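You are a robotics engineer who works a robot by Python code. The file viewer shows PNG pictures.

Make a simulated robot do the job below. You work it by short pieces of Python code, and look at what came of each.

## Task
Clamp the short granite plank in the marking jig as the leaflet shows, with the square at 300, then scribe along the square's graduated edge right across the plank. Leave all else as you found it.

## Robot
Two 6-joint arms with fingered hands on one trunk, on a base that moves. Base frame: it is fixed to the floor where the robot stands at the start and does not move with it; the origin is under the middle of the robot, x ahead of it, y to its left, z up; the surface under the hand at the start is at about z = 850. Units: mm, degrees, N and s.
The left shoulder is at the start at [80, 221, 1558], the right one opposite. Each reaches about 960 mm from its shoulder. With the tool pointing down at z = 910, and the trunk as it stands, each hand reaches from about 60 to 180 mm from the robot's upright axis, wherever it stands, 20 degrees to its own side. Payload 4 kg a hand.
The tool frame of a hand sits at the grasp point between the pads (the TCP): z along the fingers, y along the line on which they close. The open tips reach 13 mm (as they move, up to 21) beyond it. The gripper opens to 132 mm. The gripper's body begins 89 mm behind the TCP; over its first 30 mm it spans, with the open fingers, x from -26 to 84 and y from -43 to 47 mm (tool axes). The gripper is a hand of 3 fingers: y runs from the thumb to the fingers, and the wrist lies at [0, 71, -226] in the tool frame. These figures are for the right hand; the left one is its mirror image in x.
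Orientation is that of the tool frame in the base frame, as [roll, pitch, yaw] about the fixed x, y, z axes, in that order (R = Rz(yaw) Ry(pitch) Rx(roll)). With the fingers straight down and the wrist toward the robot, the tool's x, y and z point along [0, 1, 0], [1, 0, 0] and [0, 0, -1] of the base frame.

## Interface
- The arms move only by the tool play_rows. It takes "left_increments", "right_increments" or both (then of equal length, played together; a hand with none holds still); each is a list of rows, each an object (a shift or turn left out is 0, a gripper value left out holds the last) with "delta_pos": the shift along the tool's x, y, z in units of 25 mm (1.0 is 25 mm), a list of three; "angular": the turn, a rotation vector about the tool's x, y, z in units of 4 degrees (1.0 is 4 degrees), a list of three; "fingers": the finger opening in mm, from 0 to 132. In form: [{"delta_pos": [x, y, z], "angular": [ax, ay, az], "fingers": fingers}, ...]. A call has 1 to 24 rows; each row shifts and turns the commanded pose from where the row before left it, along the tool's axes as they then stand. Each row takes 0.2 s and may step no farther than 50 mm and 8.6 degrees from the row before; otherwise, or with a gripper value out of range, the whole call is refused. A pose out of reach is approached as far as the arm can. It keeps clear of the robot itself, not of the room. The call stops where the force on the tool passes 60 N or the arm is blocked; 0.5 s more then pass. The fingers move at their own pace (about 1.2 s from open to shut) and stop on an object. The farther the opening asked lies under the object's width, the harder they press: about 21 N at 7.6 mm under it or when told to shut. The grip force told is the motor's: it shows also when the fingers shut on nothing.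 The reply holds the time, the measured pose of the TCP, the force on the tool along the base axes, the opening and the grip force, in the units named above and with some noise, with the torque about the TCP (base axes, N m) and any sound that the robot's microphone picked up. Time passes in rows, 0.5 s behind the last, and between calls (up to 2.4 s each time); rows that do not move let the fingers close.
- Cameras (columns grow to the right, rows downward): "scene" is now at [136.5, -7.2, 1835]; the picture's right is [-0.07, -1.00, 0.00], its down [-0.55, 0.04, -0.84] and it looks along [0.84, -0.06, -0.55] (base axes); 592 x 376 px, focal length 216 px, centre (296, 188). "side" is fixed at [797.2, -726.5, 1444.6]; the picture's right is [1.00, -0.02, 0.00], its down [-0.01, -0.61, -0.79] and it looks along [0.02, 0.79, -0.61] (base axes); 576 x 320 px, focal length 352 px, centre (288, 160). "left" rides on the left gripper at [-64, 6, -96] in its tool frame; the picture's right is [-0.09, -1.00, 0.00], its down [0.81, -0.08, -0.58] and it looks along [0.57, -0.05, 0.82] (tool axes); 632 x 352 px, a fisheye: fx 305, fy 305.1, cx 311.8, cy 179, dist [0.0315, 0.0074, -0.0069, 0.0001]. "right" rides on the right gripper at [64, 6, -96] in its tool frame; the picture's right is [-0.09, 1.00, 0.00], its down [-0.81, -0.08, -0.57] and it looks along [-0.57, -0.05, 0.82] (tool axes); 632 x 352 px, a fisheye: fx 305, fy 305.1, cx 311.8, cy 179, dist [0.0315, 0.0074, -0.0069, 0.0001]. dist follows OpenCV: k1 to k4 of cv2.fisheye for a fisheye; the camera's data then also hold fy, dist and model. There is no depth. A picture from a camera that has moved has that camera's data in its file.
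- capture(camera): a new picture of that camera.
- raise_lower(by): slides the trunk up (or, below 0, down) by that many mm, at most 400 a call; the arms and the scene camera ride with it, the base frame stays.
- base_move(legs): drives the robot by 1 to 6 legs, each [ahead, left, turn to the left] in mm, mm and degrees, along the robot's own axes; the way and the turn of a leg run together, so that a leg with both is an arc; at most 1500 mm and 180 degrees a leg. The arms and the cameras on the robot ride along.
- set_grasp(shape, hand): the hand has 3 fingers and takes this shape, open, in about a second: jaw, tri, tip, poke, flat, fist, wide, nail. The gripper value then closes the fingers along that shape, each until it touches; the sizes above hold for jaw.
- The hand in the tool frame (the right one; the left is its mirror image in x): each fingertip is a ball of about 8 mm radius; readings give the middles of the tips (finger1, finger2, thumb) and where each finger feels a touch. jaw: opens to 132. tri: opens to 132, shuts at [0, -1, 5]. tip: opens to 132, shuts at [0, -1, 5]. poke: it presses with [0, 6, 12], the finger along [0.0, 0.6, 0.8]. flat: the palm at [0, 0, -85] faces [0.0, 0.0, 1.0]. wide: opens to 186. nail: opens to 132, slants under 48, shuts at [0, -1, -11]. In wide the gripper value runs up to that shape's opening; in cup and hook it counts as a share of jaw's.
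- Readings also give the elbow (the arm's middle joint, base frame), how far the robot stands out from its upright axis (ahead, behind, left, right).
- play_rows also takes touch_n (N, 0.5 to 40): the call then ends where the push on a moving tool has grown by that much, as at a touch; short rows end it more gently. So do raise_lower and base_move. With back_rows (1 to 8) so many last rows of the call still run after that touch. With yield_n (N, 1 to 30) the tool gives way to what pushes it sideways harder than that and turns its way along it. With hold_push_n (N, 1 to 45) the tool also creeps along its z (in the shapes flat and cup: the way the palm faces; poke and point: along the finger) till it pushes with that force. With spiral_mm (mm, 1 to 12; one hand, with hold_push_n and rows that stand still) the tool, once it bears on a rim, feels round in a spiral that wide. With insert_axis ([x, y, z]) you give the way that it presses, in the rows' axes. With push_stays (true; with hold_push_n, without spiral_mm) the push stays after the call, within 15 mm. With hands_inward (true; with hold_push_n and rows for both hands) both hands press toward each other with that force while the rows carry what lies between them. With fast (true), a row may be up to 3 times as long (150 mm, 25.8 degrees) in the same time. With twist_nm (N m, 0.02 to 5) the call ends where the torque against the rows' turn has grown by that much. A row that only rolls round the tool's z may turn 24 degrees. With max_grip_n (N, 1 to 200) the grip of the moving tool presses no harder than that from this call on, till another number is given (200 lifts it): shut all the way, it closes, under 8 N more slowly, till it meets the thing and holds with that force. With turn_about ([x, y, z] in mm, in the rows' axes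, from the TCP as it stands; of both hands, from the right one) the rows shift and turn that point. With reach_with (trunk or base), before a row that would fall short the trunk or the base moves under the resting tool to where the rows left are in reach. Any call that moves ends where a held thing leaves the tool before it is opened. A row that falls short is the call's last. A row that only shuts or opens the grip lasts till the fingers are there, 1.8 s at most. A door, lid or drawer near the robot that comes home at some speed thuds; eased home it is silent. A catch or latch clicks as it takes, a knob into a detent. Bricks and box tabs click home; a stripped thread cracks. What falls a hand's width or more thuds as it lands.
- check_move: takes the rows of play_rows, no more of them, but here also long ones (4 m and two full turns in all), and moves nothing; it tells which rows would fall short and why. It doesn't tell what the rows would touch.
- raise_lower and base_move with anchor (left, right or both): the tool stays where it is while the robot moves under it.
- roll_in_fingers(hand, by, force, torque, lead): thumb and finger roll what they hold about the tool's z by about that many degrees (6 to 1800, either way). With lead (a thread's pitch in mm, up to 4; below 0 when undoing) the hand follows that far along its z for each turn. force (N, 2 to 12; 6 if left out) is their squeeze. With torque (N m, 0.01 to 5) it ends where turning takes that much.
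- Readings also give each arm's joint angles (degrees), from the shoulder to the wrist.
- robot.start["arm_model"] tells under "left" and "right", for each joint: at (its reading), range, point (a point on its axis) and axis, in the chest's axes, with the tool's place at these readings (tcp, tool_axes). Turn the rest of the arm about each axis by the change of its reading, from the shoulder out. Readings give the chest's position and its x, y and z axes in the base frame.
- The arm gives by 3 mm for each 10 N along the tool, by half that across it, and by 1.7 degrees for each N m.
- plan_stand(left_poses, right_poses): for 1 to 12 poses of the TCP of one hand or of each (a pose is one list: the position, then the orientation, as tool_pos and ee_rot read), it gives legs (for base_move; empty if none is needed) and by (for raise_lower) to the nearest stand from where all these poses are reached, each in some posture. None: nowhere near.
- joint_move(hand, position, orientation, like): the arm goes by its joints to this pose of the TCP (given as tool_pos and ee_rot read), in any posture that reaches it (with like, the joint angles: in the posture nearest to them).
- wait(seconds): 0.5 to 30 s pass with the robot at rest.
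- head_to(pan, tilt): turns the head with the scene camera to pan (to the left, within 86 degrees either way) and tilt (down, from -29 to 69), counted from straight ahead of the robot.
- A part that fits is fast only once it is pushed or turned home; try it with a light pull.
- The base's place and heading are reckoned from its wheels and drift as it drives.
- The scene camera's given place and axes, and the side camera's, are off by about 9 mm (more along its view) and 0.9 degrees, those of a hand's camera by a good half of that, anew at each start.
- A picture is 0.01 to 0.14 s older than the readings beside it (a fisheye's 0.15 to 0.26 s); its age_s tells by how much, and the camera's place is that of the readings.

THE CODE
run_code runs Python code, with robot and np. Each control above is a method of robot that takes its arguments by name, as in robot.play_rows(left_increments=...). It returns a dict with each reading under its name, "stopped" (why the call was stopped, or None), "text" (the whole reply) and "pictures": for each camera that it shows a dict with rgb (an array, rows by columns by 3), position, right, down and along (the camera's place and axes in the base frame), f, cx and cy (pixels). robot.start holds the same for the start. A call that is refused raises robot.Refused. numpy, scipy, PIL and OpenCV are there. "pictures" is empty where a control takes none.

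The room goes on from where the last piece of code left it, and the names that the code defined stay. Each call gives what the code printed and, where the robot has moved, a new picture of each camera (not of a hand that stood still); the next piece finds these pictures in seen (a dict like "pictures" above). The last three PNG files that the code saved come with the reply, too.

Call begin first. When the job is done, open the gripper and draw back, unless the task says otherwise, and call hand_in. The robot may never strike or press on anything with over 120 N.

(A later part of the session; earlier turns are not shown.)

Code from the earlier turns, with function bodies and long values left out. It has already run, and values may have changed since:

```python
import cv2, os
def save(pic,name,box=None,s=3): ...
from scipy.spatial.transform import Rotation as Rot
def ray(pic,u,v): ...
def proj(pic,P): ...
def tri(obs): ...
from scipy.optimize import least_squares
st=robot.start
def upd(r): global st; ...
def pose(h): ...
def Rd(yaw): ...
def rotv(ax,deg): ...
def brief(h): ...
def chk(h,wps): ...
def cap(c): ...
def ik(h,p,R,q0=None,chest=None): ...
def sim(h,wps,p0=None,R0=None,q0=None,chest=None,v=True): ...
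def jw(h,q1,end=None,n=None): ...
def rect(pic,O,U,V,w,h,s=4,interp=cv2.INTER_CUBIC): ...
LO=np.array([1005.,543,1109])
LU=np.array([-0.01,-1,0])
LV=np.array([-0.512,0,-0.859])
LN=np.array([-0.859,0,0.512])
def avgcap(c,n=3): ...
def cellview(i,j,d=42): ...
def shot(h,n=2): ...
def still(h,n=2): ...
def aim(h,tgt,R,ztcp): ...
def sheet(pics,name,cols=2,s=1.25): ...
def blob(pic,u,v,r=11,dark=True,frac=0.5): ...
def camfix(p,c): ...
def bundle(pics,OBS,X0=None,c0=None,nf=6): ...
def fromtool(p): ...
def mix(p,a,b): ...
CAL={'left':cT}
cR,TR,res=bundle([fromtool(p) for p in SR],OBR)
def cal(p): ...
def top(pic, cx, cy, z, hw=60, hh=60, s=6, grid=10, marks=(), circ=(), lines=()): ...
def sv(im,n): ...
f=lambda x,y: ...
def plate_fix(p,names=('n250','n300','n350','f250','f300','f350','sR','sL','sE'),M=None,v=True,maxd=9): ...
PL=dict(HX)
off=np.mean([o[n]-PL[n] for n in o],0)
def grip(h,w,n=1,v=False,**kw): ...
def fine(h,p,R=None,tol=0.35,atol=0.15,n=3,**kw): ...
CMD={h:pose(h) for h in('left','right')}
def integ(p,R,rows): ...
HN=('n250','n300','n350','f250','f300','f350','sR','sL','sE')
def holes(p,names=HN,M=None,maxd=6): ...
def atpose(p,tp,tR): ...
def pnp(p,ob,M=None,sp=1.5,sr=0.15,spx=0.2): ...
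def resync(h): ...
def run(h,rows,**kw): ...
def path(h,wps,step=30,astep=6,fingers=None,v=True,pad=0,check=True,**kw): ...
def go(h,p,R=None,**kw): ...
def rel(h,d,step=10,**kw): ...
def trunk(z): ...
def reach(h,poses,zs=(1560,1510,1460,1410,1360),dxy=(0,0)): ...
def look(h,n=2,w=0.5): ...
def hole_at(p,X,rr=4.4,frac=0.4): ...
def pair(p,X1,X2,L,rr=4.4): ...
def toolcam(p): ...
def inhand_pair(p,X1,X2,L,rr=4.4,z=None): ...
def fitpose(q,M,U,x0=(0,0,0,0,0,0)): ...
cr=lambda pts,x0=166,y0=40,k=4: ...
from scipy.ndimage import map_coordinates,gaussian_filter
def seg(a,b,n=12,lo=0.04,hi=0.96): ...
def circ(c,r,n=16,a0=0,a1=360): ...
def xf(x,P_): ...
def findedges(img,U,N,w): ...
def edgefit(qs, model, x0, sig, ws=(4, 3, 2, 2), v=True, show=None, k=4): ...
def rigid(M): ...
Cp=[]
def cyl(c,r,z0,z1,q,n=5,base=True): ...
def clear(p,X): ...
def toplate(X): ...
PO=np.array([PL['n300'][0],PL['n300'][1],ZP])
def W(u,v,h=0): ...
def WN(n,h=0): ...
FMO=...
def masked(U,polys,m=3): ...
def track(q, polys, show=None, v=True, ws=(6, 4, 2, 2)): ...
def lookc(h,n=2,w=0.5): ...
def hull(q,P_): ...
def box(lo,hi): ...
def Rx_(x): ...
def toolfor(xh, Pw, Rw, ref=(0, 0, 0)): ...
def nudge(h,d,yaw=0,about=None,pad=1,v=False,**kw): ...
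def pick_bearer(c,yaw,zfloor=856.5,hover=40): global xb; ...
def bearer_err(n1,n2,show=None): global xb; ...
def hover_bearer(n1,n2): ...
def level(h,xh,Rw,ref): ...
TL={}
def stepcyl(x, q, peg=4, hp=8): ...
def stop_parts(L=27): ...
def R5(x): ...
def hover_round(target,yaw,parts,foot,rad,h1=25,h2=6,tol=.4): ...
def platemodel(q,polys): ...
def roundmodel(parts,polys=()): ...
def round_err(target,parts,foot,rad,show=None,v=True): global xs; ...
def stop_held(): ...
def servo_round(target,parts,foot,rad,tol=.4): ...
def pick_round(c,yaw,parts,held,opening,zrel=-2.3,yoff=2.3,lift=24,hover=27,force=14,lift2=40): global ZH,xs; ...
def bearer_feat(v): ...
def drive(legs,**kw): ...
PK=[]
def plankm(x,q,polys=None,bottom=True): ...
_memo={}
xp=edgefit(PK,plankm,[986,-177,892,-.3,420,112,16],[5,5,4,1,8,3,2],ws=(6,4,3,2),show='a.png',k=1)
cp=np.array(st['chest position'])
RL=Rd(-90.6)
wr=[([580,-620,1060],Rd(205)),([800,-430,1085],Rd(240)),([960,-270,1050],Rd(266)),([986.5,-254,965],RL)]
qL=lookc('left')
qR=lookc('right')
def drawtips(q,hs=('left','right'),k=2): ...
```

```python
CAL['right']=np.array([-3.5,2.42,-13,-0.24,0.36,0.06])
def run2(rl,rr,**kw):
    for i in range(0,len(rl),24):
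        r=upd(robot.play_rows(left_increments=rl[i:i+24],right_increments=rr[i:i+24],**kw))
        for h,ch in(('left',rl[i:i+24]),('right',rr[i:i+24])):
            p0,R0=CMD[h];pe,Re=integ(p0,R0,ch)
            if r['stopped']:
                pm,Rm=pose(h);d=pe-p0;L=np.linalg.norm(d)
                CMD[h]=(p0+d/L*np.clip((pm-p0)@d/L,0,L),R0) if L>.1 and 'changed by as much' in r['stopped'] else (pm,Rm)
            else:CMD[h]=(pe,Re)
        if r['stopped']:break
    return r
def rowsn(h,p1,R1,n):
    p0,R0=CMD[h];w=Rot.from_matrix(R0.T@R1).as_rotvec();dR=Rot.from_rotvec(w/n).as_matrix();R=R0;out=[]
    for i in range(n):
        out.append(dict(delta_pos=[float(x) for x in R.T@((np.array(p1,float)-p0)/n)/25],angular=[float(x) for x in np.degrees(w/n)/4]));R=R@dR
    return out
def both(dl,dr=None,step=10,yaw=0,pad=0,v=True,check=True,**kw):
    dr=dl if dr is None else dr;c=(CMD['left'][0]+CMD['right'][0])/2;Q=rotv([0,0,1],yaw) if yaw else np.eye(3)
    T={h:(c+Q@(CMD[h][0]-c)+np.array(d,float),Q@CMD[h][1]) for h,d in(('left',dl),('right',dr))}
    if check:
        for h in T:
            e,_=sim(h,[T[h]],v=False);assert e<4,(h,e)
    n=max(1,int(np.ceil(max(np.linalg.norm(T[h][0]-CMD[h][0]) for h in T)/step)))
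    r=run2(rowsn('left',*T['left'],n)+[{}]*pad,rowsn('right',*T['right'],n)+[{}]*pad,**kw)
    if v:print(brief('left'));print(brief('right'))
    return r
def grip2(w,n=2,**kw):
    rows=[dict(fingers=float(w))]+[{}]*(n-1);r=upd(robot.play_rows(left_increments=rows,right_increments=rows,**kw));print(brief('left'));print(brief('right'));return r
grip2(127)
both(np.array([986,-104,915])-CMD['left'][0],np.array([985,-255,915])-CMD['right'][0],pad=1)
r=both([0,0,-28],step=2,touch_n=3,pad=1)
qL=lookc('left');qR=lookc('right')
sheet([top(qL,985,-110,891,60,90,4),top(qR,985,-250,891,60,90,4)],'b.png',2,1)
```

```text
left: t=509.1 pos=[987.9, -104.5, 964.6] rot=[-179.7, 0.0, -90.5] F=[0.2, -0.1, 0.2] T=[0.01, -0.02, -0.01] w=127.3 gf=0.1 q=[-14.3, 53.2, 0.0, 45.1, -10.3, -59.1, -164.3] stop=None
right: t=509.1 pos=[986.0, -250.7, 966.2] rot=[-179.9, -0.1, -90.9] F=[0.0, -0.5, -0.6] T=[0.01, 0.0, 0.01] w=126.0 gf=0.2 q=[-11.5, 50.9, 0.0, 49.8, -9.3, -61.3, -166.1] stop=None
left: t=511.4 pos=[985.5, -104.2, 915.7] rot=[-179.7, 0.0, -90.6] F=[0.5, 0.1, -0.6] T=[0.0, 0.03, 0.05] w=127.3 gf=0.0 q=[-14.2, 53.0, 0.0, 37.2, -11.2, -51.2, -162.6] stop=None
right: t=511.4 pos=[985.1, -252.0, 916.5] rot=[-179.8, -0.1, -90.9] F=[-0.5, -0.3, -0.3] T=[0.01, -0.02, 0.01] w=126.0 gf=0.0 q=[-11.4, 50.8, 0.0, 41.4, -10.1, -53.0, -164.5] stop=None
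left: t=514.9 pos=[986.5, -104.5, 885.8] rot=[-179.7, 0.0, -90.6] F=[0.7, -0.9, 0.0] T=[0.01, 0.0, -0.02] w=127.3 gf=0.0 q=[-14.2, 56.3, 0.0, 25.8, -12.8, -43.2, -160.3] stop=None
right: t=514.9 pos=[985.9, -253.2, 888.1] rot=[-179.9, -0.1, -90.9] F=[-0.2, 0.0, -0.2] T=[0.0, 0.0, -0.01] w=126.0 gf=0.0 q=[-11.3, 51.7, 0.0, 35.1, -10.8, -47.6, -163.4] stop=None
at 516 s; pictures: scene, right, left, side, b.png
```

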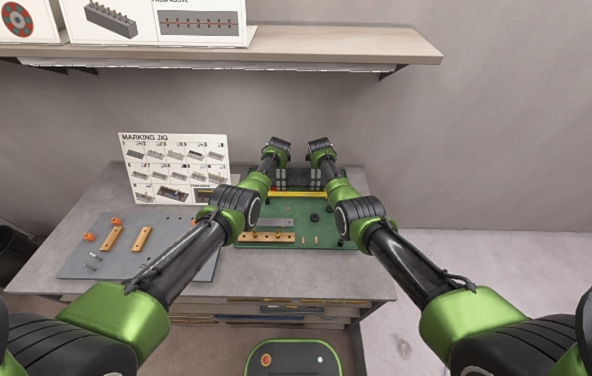

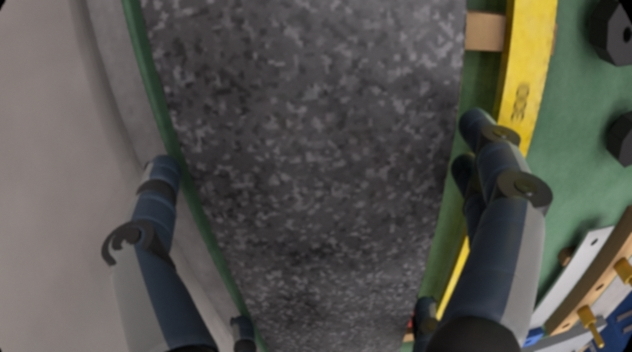

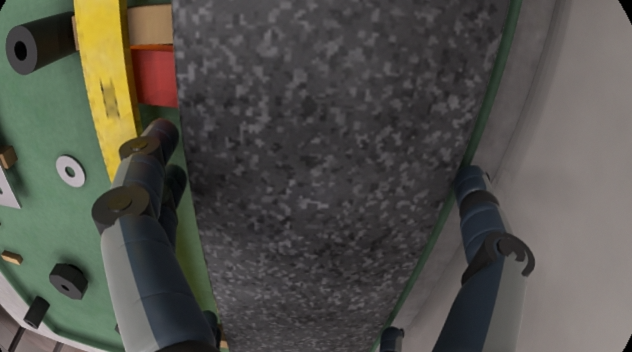

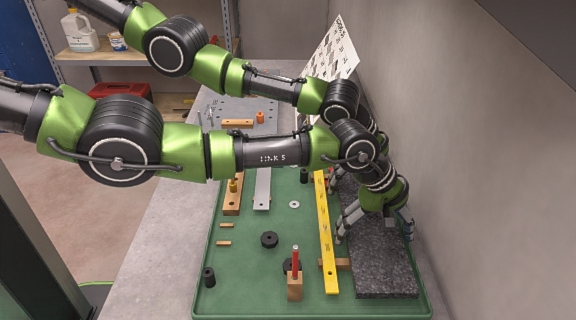

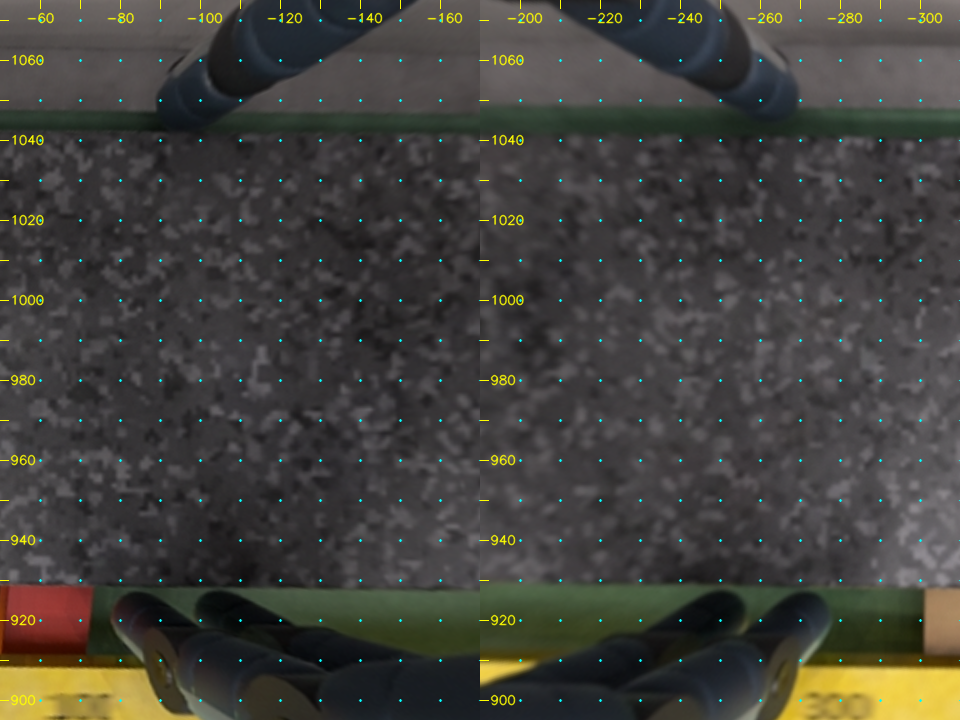

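```python
def zmatch(p1,p2,cx,cy,zs,hw=25,hh=35):
    out=[]
    for z in zs:
        a,b=[rect(p,[cx+hh,cy+hw,z],[0,-1,0],[-1,0,0],2*hw,2*hh,3).mean(2).astype(np.float32) for p in(p1,p2)]
        a=gaussian_filter(a,2)-gaussian_filter(a,10);b=gaussian_filter(b,2)-gaussian_filter(b,10)
        r=cv2.matchTemplate(a,b[24:-24,24:-24],cv2.TM_CCOEFF_NORMED);k=np.unravel_index(r.argmax(),r.shape);out.append((float(z),round(float(r.max()),2),round((int(k[0])-24)/3,1),round((int(k[1])-24)/3,1)))
    print(out)
zmatch(qL,qR,986,-178,np.arange(889,898,1.))
zmatch(qL,PK[1],986,-90,np.arange(887,900,1.5),45,45)
zmatch(qL,PK[2],986,-110,np.arange(887,900,1.5),45,45)
```

```text
[(889.0, 0.19, 5.3, -6.3), (890.0, 0.16, 5.7, -8.0), (891.0, 0.57, 1.7, 8.0), (892.0, 0.93, 1.7, 6.7), (893.0, 0.93, 1.7, 4.0), (894.0, 0.93, 2.0, 1.0), (895.0, 0.93, 2.0, -2.0), (896.0, 0.93, 2.0, -5.0), (897.0, 0.93, 2.0, -8.0)]
[(887.0, 0.72, 3.3, -1.3), (888.5, 0.79, 2.7, -1.3), (890.0, 0.86, 2.3, -1.0), (891.5, 0.92, 1.7, -1.0), (893.0, 0.96, 1.0, -1.0), (894.5, 0.98, 0.7, -1.0), (896.0, 0.97, 0.0, -1.0), (897.5, 0.93, -0.3, -0.7), (899.0, 0.87, -1.0, -0.7)]
[(887.0, 0.59, 4.7, 8.0), (888.5, 0.69, 3.7, 6.7), (890.0, 0.79, 3.0, 4.7), (891.5, 0.87, 2.0, 3.0), (893.0, 0.94, 1.3, 1.3), (894.5, 0.97, 0.3, -0.3), (896.0, 0.97, -0.3, -1.7), (897.5, 0.94, -1.0, -3.3), (899.0, 0.86, -1.7, -5.0)]
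at 516 s; pictures: none, as the robot has not moved
```

```python
both([-.5,0,4],[-.5,0,2.5],pad=1,v=False)
grip2(0,3,max_grip_n=200)
def touches():
    for h in('left','right'):print(h,st[h+'_fingertips'],st.get(h+'_touch'),st.get(h+'_mean force'),st[h+'_torque'])
touches()
both([0,0,12],step=1.5,pad=3);touches()
upd(robot.wait(seconds=2));touches()
qL=lookc('left');qR=lookc('right');print(qL['tp'],qR['tp'])
zmatch(qL,qR,986,-178,np.arange(898,909,1.))
```

```text
left: t=519.2 pos=[985.1, -103.5, 890.2] rot=[-179.8, 0.0, -90.6] F=[1.3, -0.4, -0.3] T=[-0.02, 0.03, 0.0] w=105.5 gf=21.4 q=[-14.2, 55.2, 0.0, 28.9, -12.4, -45.1, -160.9] stop=None
right: t=519.2 pos=[986.7, -254.6, 888.3] rot=[-179.9, -0.1, -90.9] F=[-2.2, -0.4, 0.8] T=[0.01, 0.06, 0.01] w=104.8 gf=21.1 q=[-11.3, 51.8, 0.0, 35.3, -10.8, -47.9, -163.4] stop=None
left [[-12.6, 59.9, 4.6], [12.0, 60.5, 6.2], [1.1, -61.6, 3.7]] [[-12.8, 55.1, 5.3], [11.7, 54.9, 5.7], [0.9, -54.5, 0.6]] [0.37, -0.27, -0.08] [-0.02, 0.03, 0.0]
right [[12.2, 61.5, 5.0], [-11.7, 61.7, 4.9], [-0.3, -59.3, 5.1]] [[12.0, 56.8, 6.0], [-12.0, 57.0, 4.4], [0.1, -52.5, 2.3]] [-1.28, 0.05, 0.06] [0.01, 0.06, 0.01]
left: t=521.5 pos=[985.5, -103.4, 899.1] rot=[180.0, 0.0, -90.5] F=[-0.1, -1.7, -12.6] T=[-0.02, 0.02, 0.02] w=105.4 gf=20.7 q=[-14.2, 53.2, 0.0, 34.6, -11.7, -48.8, -161.9] stop=None
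right: t=521.5 pos=[986.1, -254.2, 896.4] rot=[179.7, 0.0, -90.6] F=[-0.6, 2.2, -11.3] T=[0.01, -0.07, 0.04] w=105.4 gf=21.2 q=[-11.4, 50.8, 0.0, 39.0, -10.2, -50.6, -164.2] stop=None
left [[-12.6, 59.9, 4.6], [12.0, 60.5, 6.2], [1.1, -61.6, 3.7]] [[-11.9, 54.3, 5.0], [11.5, 55.2, 6.7], [-0.3, -55.6, 1.4]] [0.38, -2.51, -12.93] [-0.02, 0.02, 0.02]
right [[12.2, 61.5, 5.0], [-11.7, 61.7, 4.9], [0.4, -58.7, 3.8]] [[12.2, 55.9, 5.0], [-11.8, 57.6, 5.3], [-0.6, -53.0, 2.2]] [-0.53, 2.11, -11.3] [0.01, -0.07, 0.04]
left [[-12.6, 59.9, 4.6], [12.0, 60.5, 6.2], [1.1, -61.6, 3.7]] [[-11.9, 55.0, 5.2], [11.9, 55.3, 6.1], [0.2, -55.0, 1.3]] [0.28, -2.54, -12.56] [-0.05, 0.02, 0.06]
right [[12.2, 61.5, 5.0], [-11.7, 61.7, 4.9], [0.4, -58.7, 3.8]] [[12.4, 56.0, 4.9], [-12.4, 57.2, 4.3], [0.4, -52.7, 2.5]] [-0.1, 2.22, -11.47] [0.01, -0.07, 0.0]
[ 985.45 -103.7   900.9 ] [ 985.3  -254.6   898.85]
[(898.0, 0.15, 4.3, -7.0), (899.0, 0.11, -1.7, 2.3), (900.0, 0.8, 1.0, 8.0), (901.0, 0.96, 1.0, 6.3), (902.0, 0.96, 1.0, 3.3), (903.0, 0.96, 1.3, 0.7), (904.0, 0.96, 1.3, -2.3), (905.0, 0.95, 1.3, -5.3), (906.0, 0.95, 1.3, -8.0), (907.0, 0.14, 1.3, -8.0), (908.0, 0.13, -1.0, -4.3)]
at 525 s; pictures: scene, right, left, side
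```

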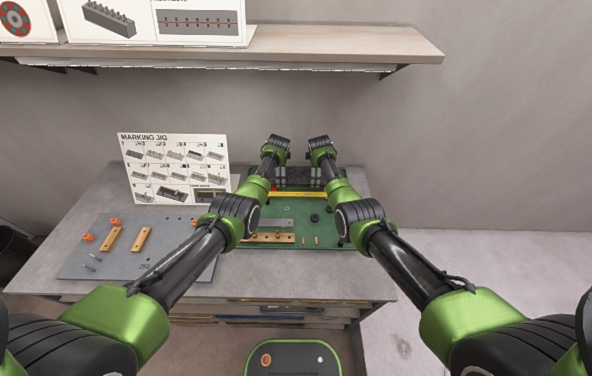

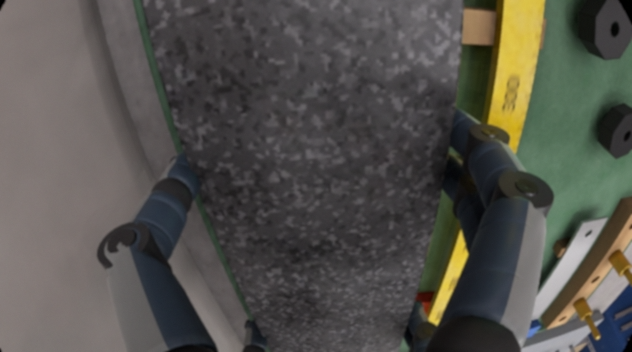

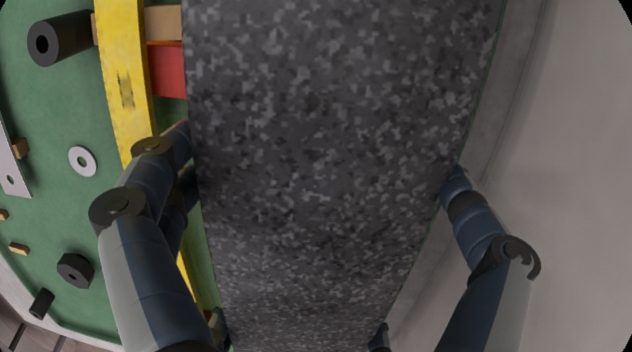

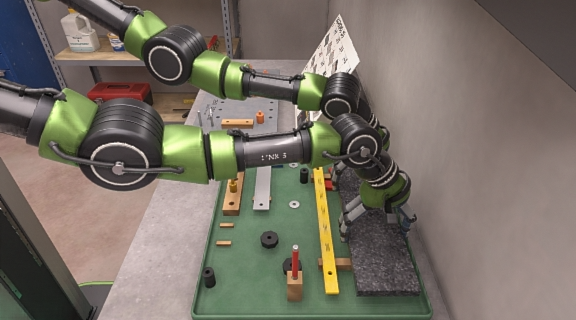

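```python
def slip(q0,q1,z=-4):
    a,b=[rect(toolcam(p),[-30,-40,z],[1,0,0],[0,1,0],60,80,4).mean(2).astype(np.float32) for p in(q0,q1)]
    a=a-gaussian_filter(a,10);b=b-gaussian_filter(b,10);w=cv2.createHanningWindow(a.shape[::-1],cv2.CV_32F)
    s,c=cv2.phaseCorrelate(a*w,b*w);return np.round(np.array(s)/4,2),round(c,2)
qL0,qR0=qL,qR
upd(robot.wait(seconds=8))
qL=lookc('left');qR=lookc('right');print(slip(qL0,qL),slip(qR0,qR));touches()
both([0,0,35],step=5,pad=2,v=False)
qL=lookc('left');qR=lookc('right');print(slip(qL0,qL),slip(qR0,qR));touches()
```

```text
(array([-0.01,  0.05]), 1.2) (array([0.01, 0.01]), 1.25)
left [[-12.6, 59.9, 4.6], [12.0, 60.5, 6.2], [1.1, -61.6, 3.7]] [[-12.3, 54.6, 5.0], [12.0, 54.7, 5.6], [-1.3, -55.3, 1.2]] [0.17, -2.9, -13.05] [-0.02, 0.04, 0.03]
right [[12.2, 61.5, 5.0], [-11.7, 61.7, 4.9], [0.4, -58.7, 3.8]] [[12.5, 56.0, 4.3], [-12.4, 57.5, 5.2], [0.2, -52.6, 2.1]] [-0.46, 2.04, -11.78] [0.03, -0.03, 0.05]
(array([-0.03,  0.03]), 1.19) (array([0.02, 0.06]), 1.22)
left [[-12.6, 59.9, 4.6], [12.0, 60.5, 6.2], [1.1, -61.6, 3.7]] [[-12.3, 55.1, 5.2], [11.2, 54.6, 6.1], [-0.5, -55.1, 0.9]] [1.02, -3.0, -12.73] [0.03, -0.04, 0.07]
right [[12.2, 61.5, 5.0], [-11.7, 61.7, 4.9], [0.4, -58.7, 3.8]] [[11.4, 57.1, 5.2], [-11.6, 56.9, 4.7], [-0.5, -52.5, 1.3]] [-1.25, 3.43, -11.74] [-0.03, -0.03, 0.14]
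at 537 s; pictures: scene, right, left, side
```

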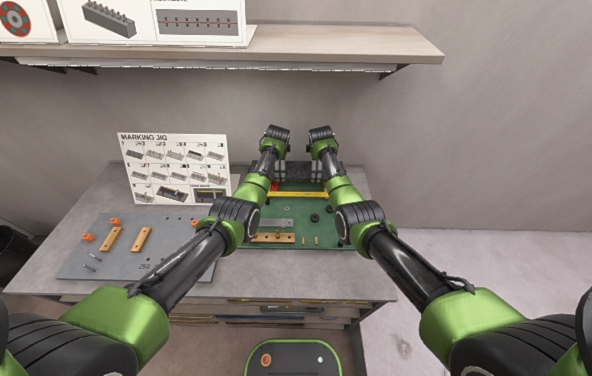

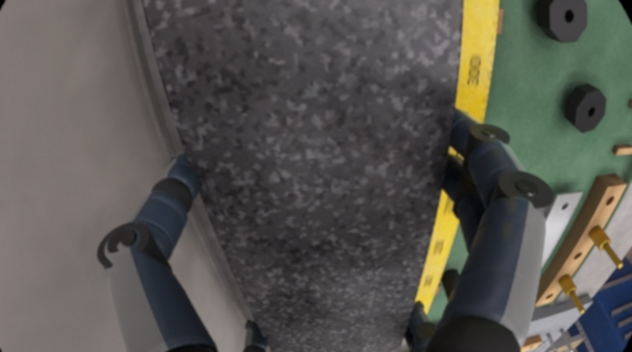

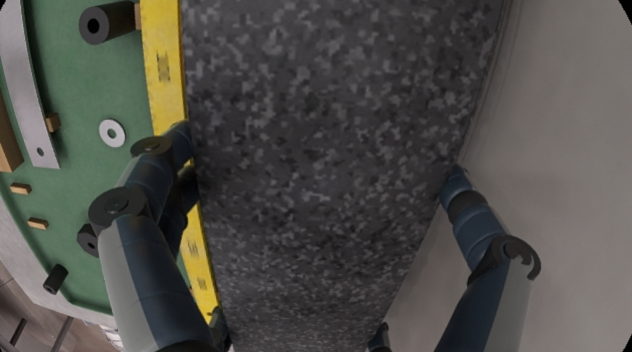

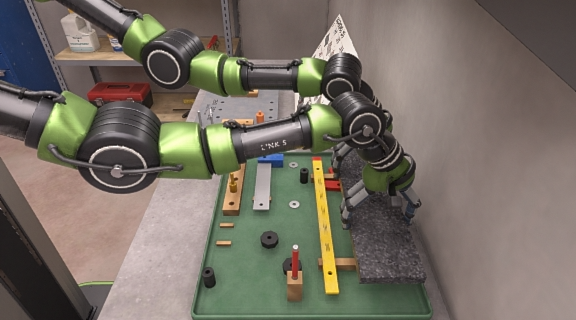

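```python
def fb():print([ (h,st[h+'_tool_pos'],st[h+'_force'],st[h+'_torque'],st[h+'_joint angles'][6]) for h in('left','right')],st['stopped'])
both([-35,0,100],step=8,pad=2,v=False);fb()
assert not st['stopped'] and st['left_tool_pos'][2]>1025 and st['right_tool_pos'][2]>1025
for i in range(3):
    both([-90,0,0],step=10,pad=1,v=False);fb()
    assert not st['stopped'] and max(abs(st['left_force'][0]),abs(st['left_force'][1]))<12
qL=lookc('left');qR=lookc('right');print(slip(qL0,qL),slip(qR0,qR));touches()
```

```text
[('left', [949.6, -103.1, 1037.1], [-1.3, -0.6, -12.7], [0.01, -0.08, -0.14], -166.8), ('right', [948.8, -253.8, 1037.5], [0.6, 0.2, -11.7], [0.0, 0.02, -0.07], -168.3)] None
[('left', [859.5, -103.0, 1038.6], [-0.2, -2.4, -13.2], [0.0, -0.03, 0.06], -166.5), ('right', [859.9, -254.5, 1035.6], [0.4, 1.7, -10.7], [0.05, 0.03, -0.08], -168.7)] None
[('left', [768.8, -103.0, 1036.9], [-0.8, -1.6, -12.9], [0.0, 0.02, 0.07], -165.7), ('right', [768.6, -253.5, 1037.8], [-1.1, 2.7, -11.1], [-0.01, -0.01, -0.06], -168.0)] None
[('left', [678.6, -105.3, 1038.6], [1.8, -1.7, -12.8], [-0.02, -0.04, 0.12], -163.9), ('right', [679.8, -256.7, 1036.5], [-1.0, 1.6, -10.7], [0.04, -0.01, 0.07], -166.9)] None
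(array([-0.77,  0.54]), 0.76) (array([ 0.54, -0.14]), 0.81)
left [[-11.3, 60.9, 5.1], [12.2, 60.9, 5.7], [-1.2, -59.9, 5.0]] [[-11.9, 55.2, 5.3], [11.6, 55.2, 6.5], [-0.2, -54.2, 1.6]] [1.38, -1.73, -12.6] [-0.04, 0.0, 0.15]
right [[11.9, 61.3, 6.0], [-12.5, 60.5, 6.1], [-0.1, -60.2, 3.9]] [[12.1, 55.6, 5.9], [-11.7, 55.9, 5.7], [-0.1, -54.6, 2.4]] [-1.04, 1.87, -11.73] [0.02, -0.02, 0.05]
at 549 s; pictures: scene, right, left, side
```

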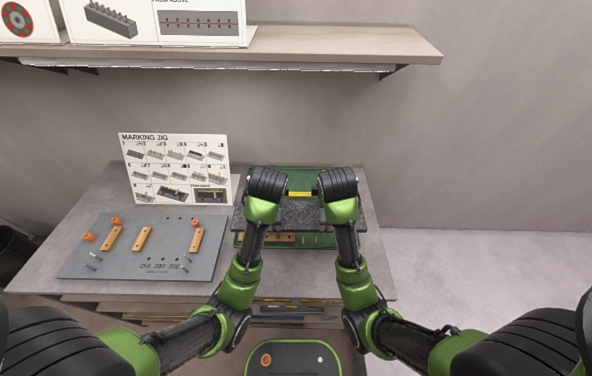

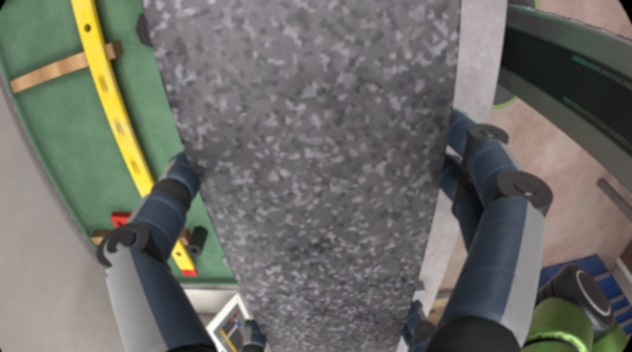

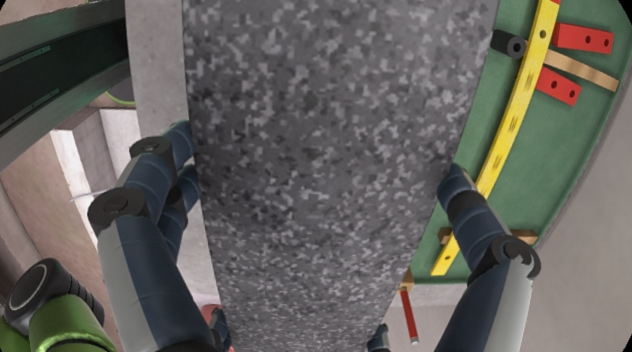

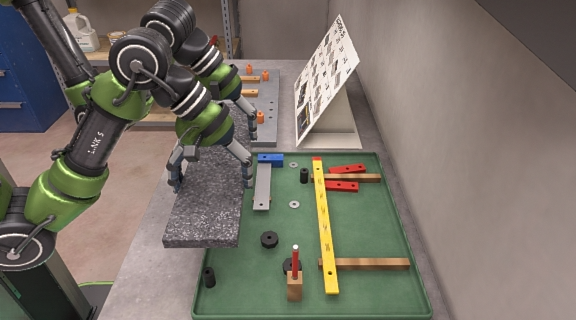

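```python
def drive(legs,**kw):
    before={h:CMD[h] for h in CMD};b0=np.array(st['robot x, y, heading'])
    r=upd(robot.base_move(legs=legs,**kw));print('base',r['robot x, y, heading'],r['stopped'])
    upd(robot.wait(seconds=.5))
    for h in CMD:resync(h)
drive([[0,100,0]]);fb()
assert not st['stopped'] and st['left_force'][2]<-9
drive([[0,440,0]]);fb()
qL=lookc('left');qR=lookc('right');print(slip(qL0,qL),slip(qR0,qR));touches()
```

```text
base [181.9, -60.8, 0.0] None
[('left', [677.8, -0.1, 1035.7], [0.0, -2.0, -11.9], [-0.01, -0.04, 0.01], -163.8), ('right', [677.0, -152.6, 1037.0], [-0.8, 1.0, -11.7], [0.0, -0.03, 0.02], -167.0)] None
base [182.0, 398.4, 0.1] None
[('left', [676.5, 454.4, 1037.8], [-0.5, -1.1, -13.0], [-0.05, 0.01, 0.02], -163.9), ('right', [676.5, 303.1, 1036.5], [-0.5, -0.2, -11.7], [0.01, -0.02, 0.02], -167.0)] None
(array([-0.84,  0.61]), 0.57) (array([ 0.64, -0.6 ]), 0.75)
left [[-11.3, 60.9, 5.1], [12.2, 60.9, 5.7], [-1.2, -59.9, 5.0]] [[-12.0, 54.6, 4.8], [11.4, 55.3, 5.7], [0.9, -54.9, 1.9]] [-0.02, -0.44, -12.66] [-0.07, 0.03, 0.06]
right [[11.9, 61.3, 6.0], [-12.5, 60.5, 6.1], [-0.1, -60.2, 3.9]] [[12.3, 55.8, 5.9], [-11.8, 56.2, 5.3], [-0.2, -53.6, 2.0]] [-0.32, 0.34, -11.98] [0.01, -0.03, 0.01]
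at 555 s; pictures: scene, right, left, side
```

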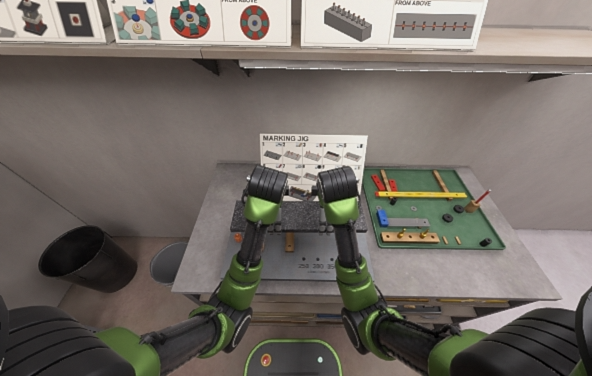

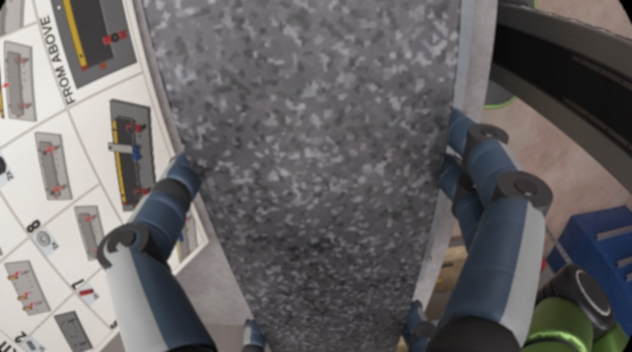

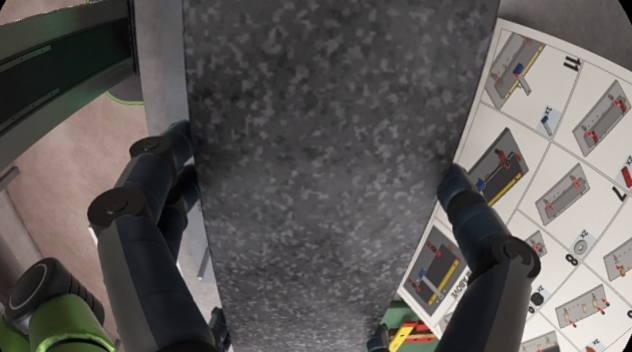

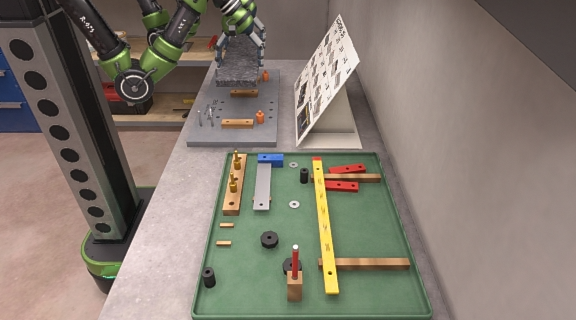

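```python
sift=cv2.SIFT_create(contrastThreshold=0.02)
LO2=LO+off
def leafkp(p,s=2.5):
    im=rect(p,LO2,LU,LV,440,310,s);g=cv2.cvtColor(im,cv2.COLOR_RGB2GRAY);g=cv2.createCLAHE(2,(4,4)).apply(g)
    k,d=sift.detectAndCompute(g,None);ab=np.array([x.pt for x in k])/s
    return proj(p,LO2+ab[:,:1]*LU+ab[:,1:]*LV),ab,d
def matchkp(A_,B_,maxd=25):
    m=cv2.BFMatcher().knnMatch(A_[2],B_[2],k=2)
    return [(a.queryIdx,a.trainIdx) for a,b in m if a.distance<.8*b.distance and np.linalg.norm(A_[1][a.queryIdx]-B_[1][a.trainIdx])<maxd]
KP=[leafkp(p) for p in Cp]
X3=[]
for i in range(len(Cp)):
    for j in range(i+1,len(Cp)):
        if np.linalg.norm(Cp[i]['position']-Cp[j]['position'])<130:continue
        for a,b in matchkp(KP[i],KP[j],12):
            X,rs=tri([(Cp[i],*KP[i][0][a]),(Cp[j],*KP[j][0][b])])
            if np.abs(rs).max()<.5:X3.append(X)
X3=np.array(X3);print(len(X3))
dn=(X3-LO2)@LN;A_=np.c_[np.ones(len(X3)),(X3-LO2)@LU,(X3-LO2)@LV]
co=least_squares(lambda c:A_@c-dn,np.zeros(3),loss='cauchy',f_scale=.7).x;print(co*[1,100,100],np.median(np.abs(A_@co-dn)))
LOm=LO2+LN*co[0];LUm=LU+LN*co[1];LVm=LV+LN*co[2];LNm=np.cross(LVm,LUm);LNm/=np.linalg.norm(LNm)
def onleaf(p,u,v):
    o,d=ray(p,u,v);return o+d*((LOm-o)@LNm)/(d@LNm)
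def leaf_offset(qs):
    D=[]
    for q in qs:
        K=leafkp(q);n=0
        for p,Kp in zip(Cp,KP):
            for a,b in matchkp(K,Kp):D.append((q,K[0][a],onleaf(p,*Kp[0][b])));n+=1
        print(q['h'],n)
    fn=lambda x:np.concatenate([proj(q,X+[x[0],x[1],x[2]])-u for q,u,X in D]+[[x[2]*3]])
    s=least_squares(fn,np.zeros(3),loss='soft_l1');s=least_squares(fn,s.x,loss='cauchy',f_scale=.7);print(s.x,np.median(np.abs(s.fun)));return s.x
leaf_offset([qL]);leaf_offset([qR]);o2=leaf_offset([qL,qR])
```

```text
997
[ 8.17  1.62 -1.64] 0.5516518781029003
left 1033
[ 0.05 11.42 -0.34] 0.4681916775130617
right 507
[ 0.17  8.48 -1.71] 0.5663532450638513
left 1033
right 507
[ 0.76 10.82 -1.19] 0.6252110405598614
at 555 s; pictures: none, as the robot has not moved
```

```python
def shiftmap(d):
    global PO,LOm,LO2
    d=np.array([d[0],d[1],0.]);PO=PO+d
    for M in(PL,TL,TR):
        for n in M:M[n]=M[n]+d
    global MAPOFF;MAPOFF=MAPOFF+d
MAPOFF=np.zeros(3);shiftmap([.5,10.5])
tl=W(63,283-8-137);c=(CMD['left'][0]+CMD['right'][0])/2;print(tl,CMD['left'][0],CMD['right'][0])
d=tl-CMD['left'][0];d[2]=0;d[0]-=.8
both(d,yaw=-.6,step=5,v=False);both([0,0,-72],step=8,pad=2,v=False);fb()
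qL=lookc('left');qR=lookc('right');qS=cap('scene');qD=cap('side')
def overlay(q,k=2):
    im=cv2.resize(q['rgb'],None,fx=k,fy=k,interpolation=cv2.INTER_CUBIC)
    for n,h in(('studL',62),('studR',62),('postL',50),('postR',50),('sL',37),('sR',37),('sE',37)):
        a,b=((proj(q,np.array([WN(n),WN(n,h)]))+.5)*k).astype(int);cv2.line(im,tuple(a),tuple(b),(255,0,255),1)
    for n in HN[:6]:
        cv2.circle(im,tuple(((proj(q,WN(n))+.5)*k).astype(int)),2,(255,0,255),-1)
    return im
sv(np.vstack([overlay(qL),overlay(qR)]),'a.png');save(qS,'b.png',(210,180,370,290),8);save(qD,'c.png',(170,40,310,160),7)
```

```text
[662.48 448.56 871.3 ] [ 676.5  454.4 1037.8] [ 676.5  303.1 1036.5]
[('left', [663.4, 447.8, 964.8], [-1.2, -0.4, -13.7], [0.02, -0.05, -0.12], -159.7), ('right', [661.0, 298.2, 960.7], [2.3, 1.1, -11.4], [0.04, -0.01, -0.1], -163.4)] None
at 561 s; pictures: scene, right, left, side, a.png, b.png, c.png
```

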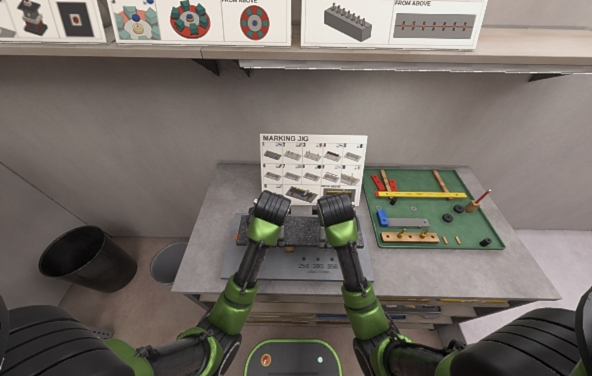

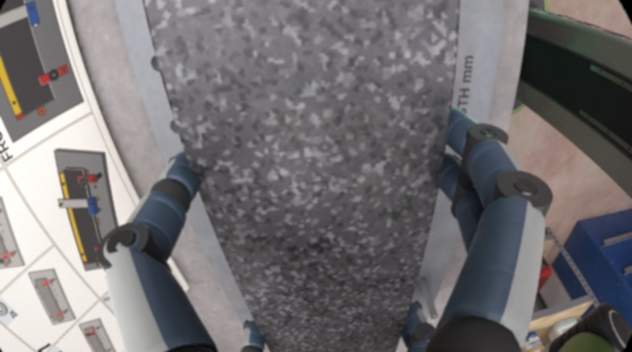

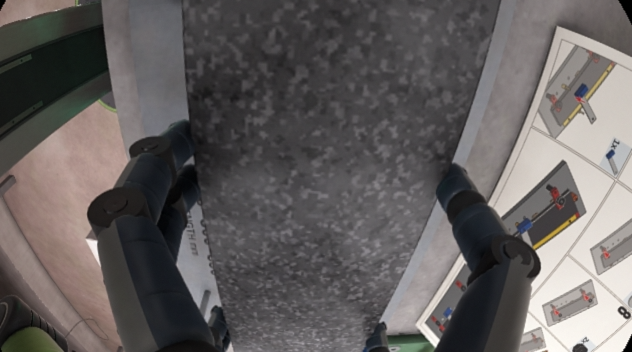

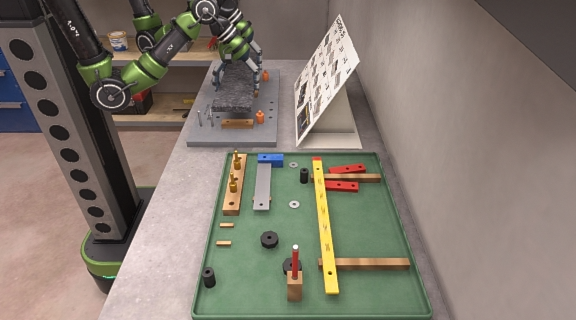

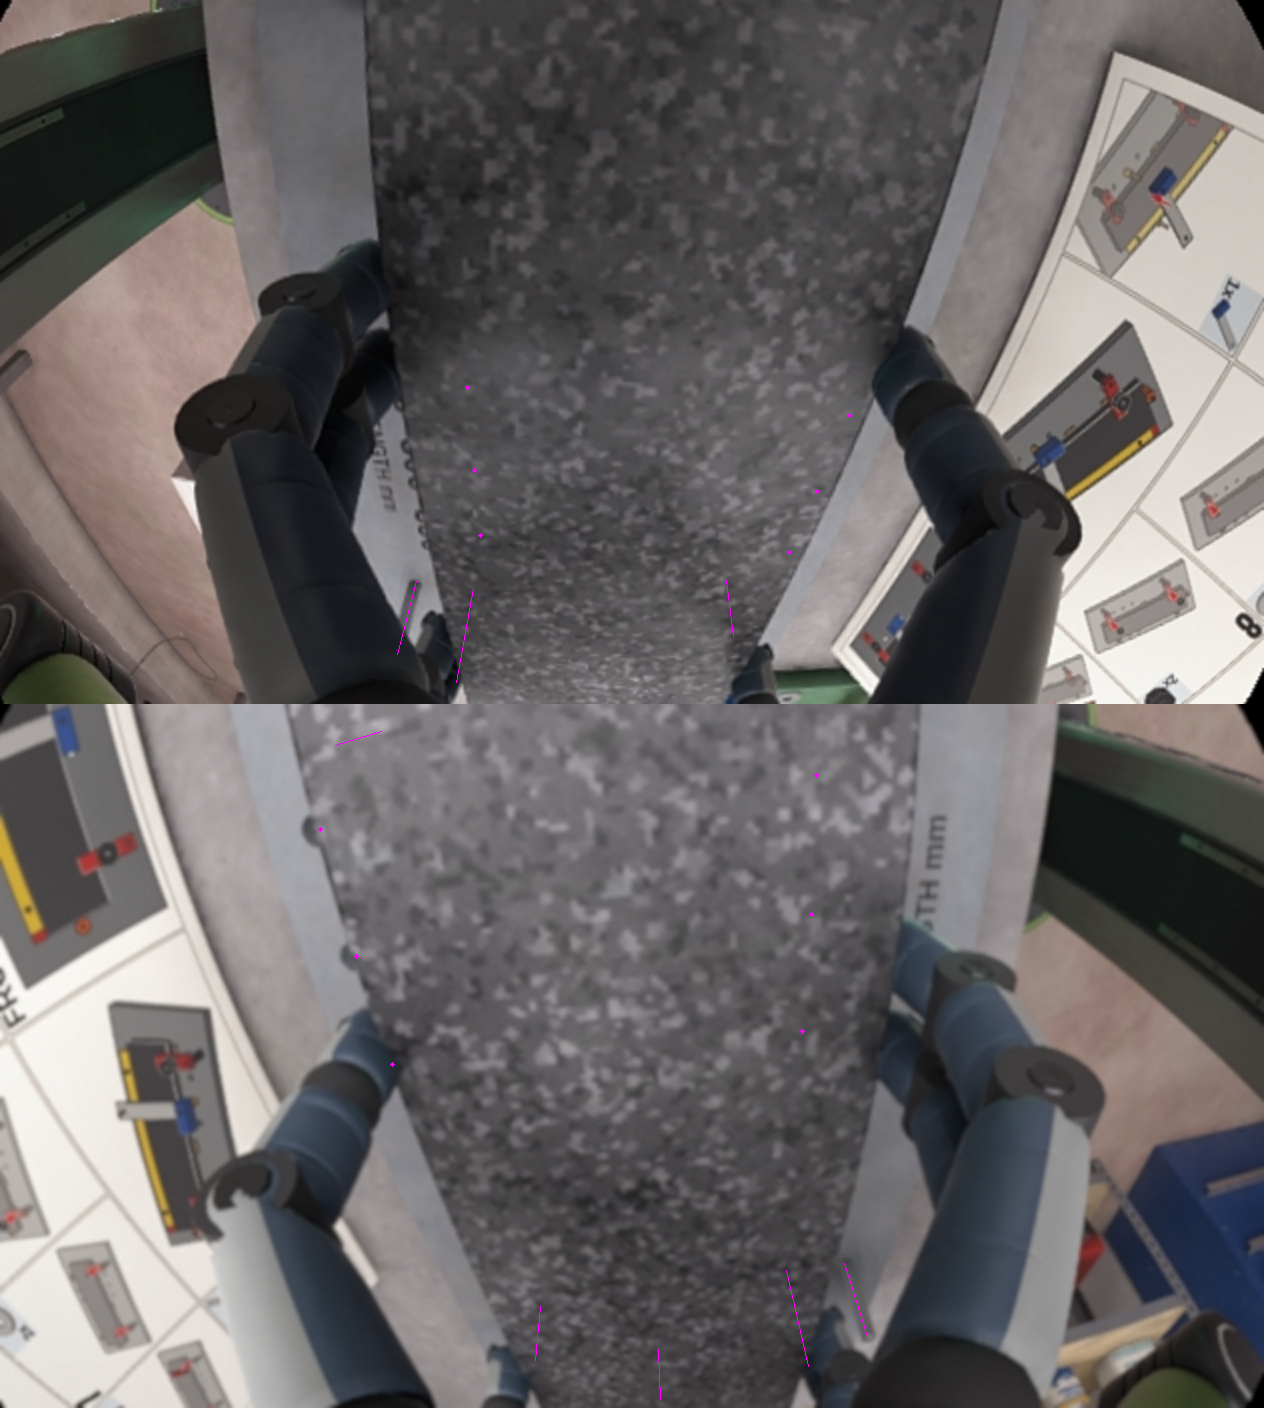

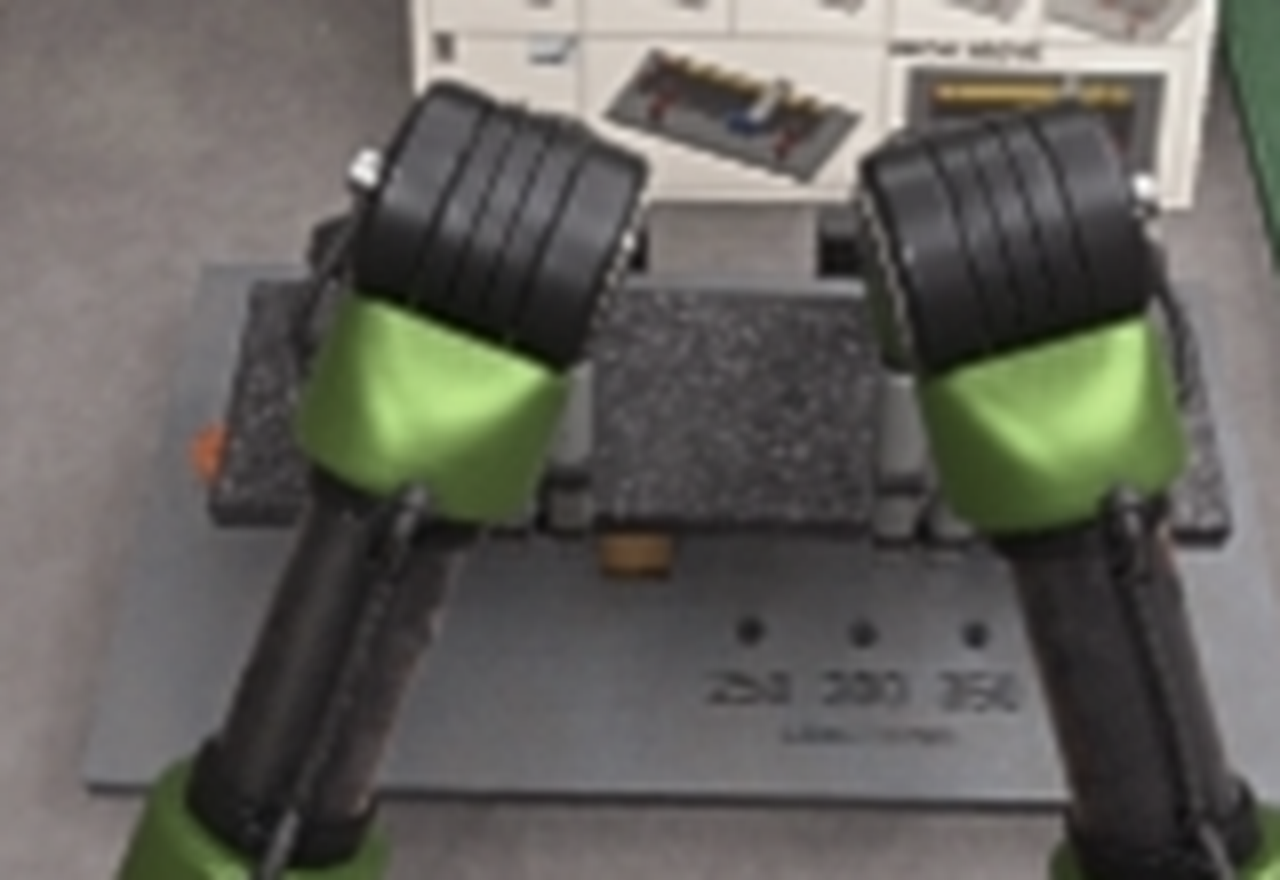

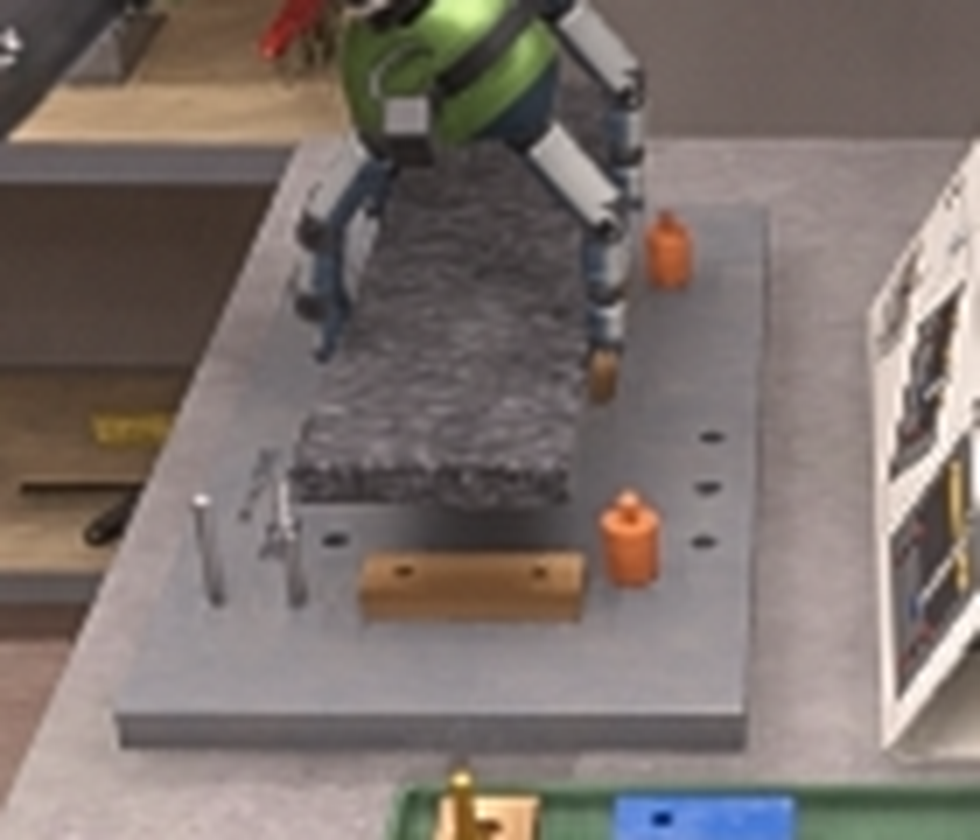

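```python
both([0,0,0],[0,0,1.5],v=False,pad=1)
r=both([0,0,-50],step=2.5,touch_n=4,v=False);fb()
if not r['stopped']:
    r=both([0,0,-18],step=1,touch_n=3,v=False);fb()
qL=lookc('left');qR=lookc('right');touches();qS=cap('scene');qD=cap('side')
sv(np.vstack([overlay(qL),overlay(qR)]),'a.png');save(qS,'b.png',(210,180,370,290),6);save(qD,'c.png',(170,40,310,160),6)
```

```text
[('left', [663.7, 447.8, 915.5], [-1.7, -0.2, -12.2], [-0.01, -0.02, -0.09], -157.1), ('right', [662.4, 295.6, 915.8], [2.3, -0.4, -11.6], [-0.02, -0.04, -0.04], -161.7)] None
[('left', [663.2, 447.9, 907.1], [0.9, 0.8, -12.1], [-0.02, 0.01, -0.03], -156.6), ('right', [660.5, 295.9, 907.2], [0.4, -0.3, -12.1], [0.0, -0.04, 0.01], -161.4)] stopped in row 10 (left hand): the force on the tool changed by as much as was asked; the commanded pose now lies on the row's line, as far along as the tool got
left [[-11.3, 60.9, 5.1], [12.2, 60.9, 5.7], [-1.2, -59.9, 5.0]] [[-12.2, 54.4, 5.1], [12.1, 55.9, 6.7], [0.6, -53.9, 1.4]] [-0.2, 0.28, -12.05] [-0.02, -0.03, -0.01]
right [[12.5, 60.7, 5.6], [-12.4, 61.3, 4.2], [-0.1, -60.2, 3.9]] [[11.8, 56.1, 4.9], [-12.3, 56.2, 4.9], [0.1, -54.2, 1.3]] [0.02, -0.22, -12.21] [-0.06, 0.0, -0.01]
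at 570 s; pictures: scene, right, left, side, a.png, b.png, c.png
```

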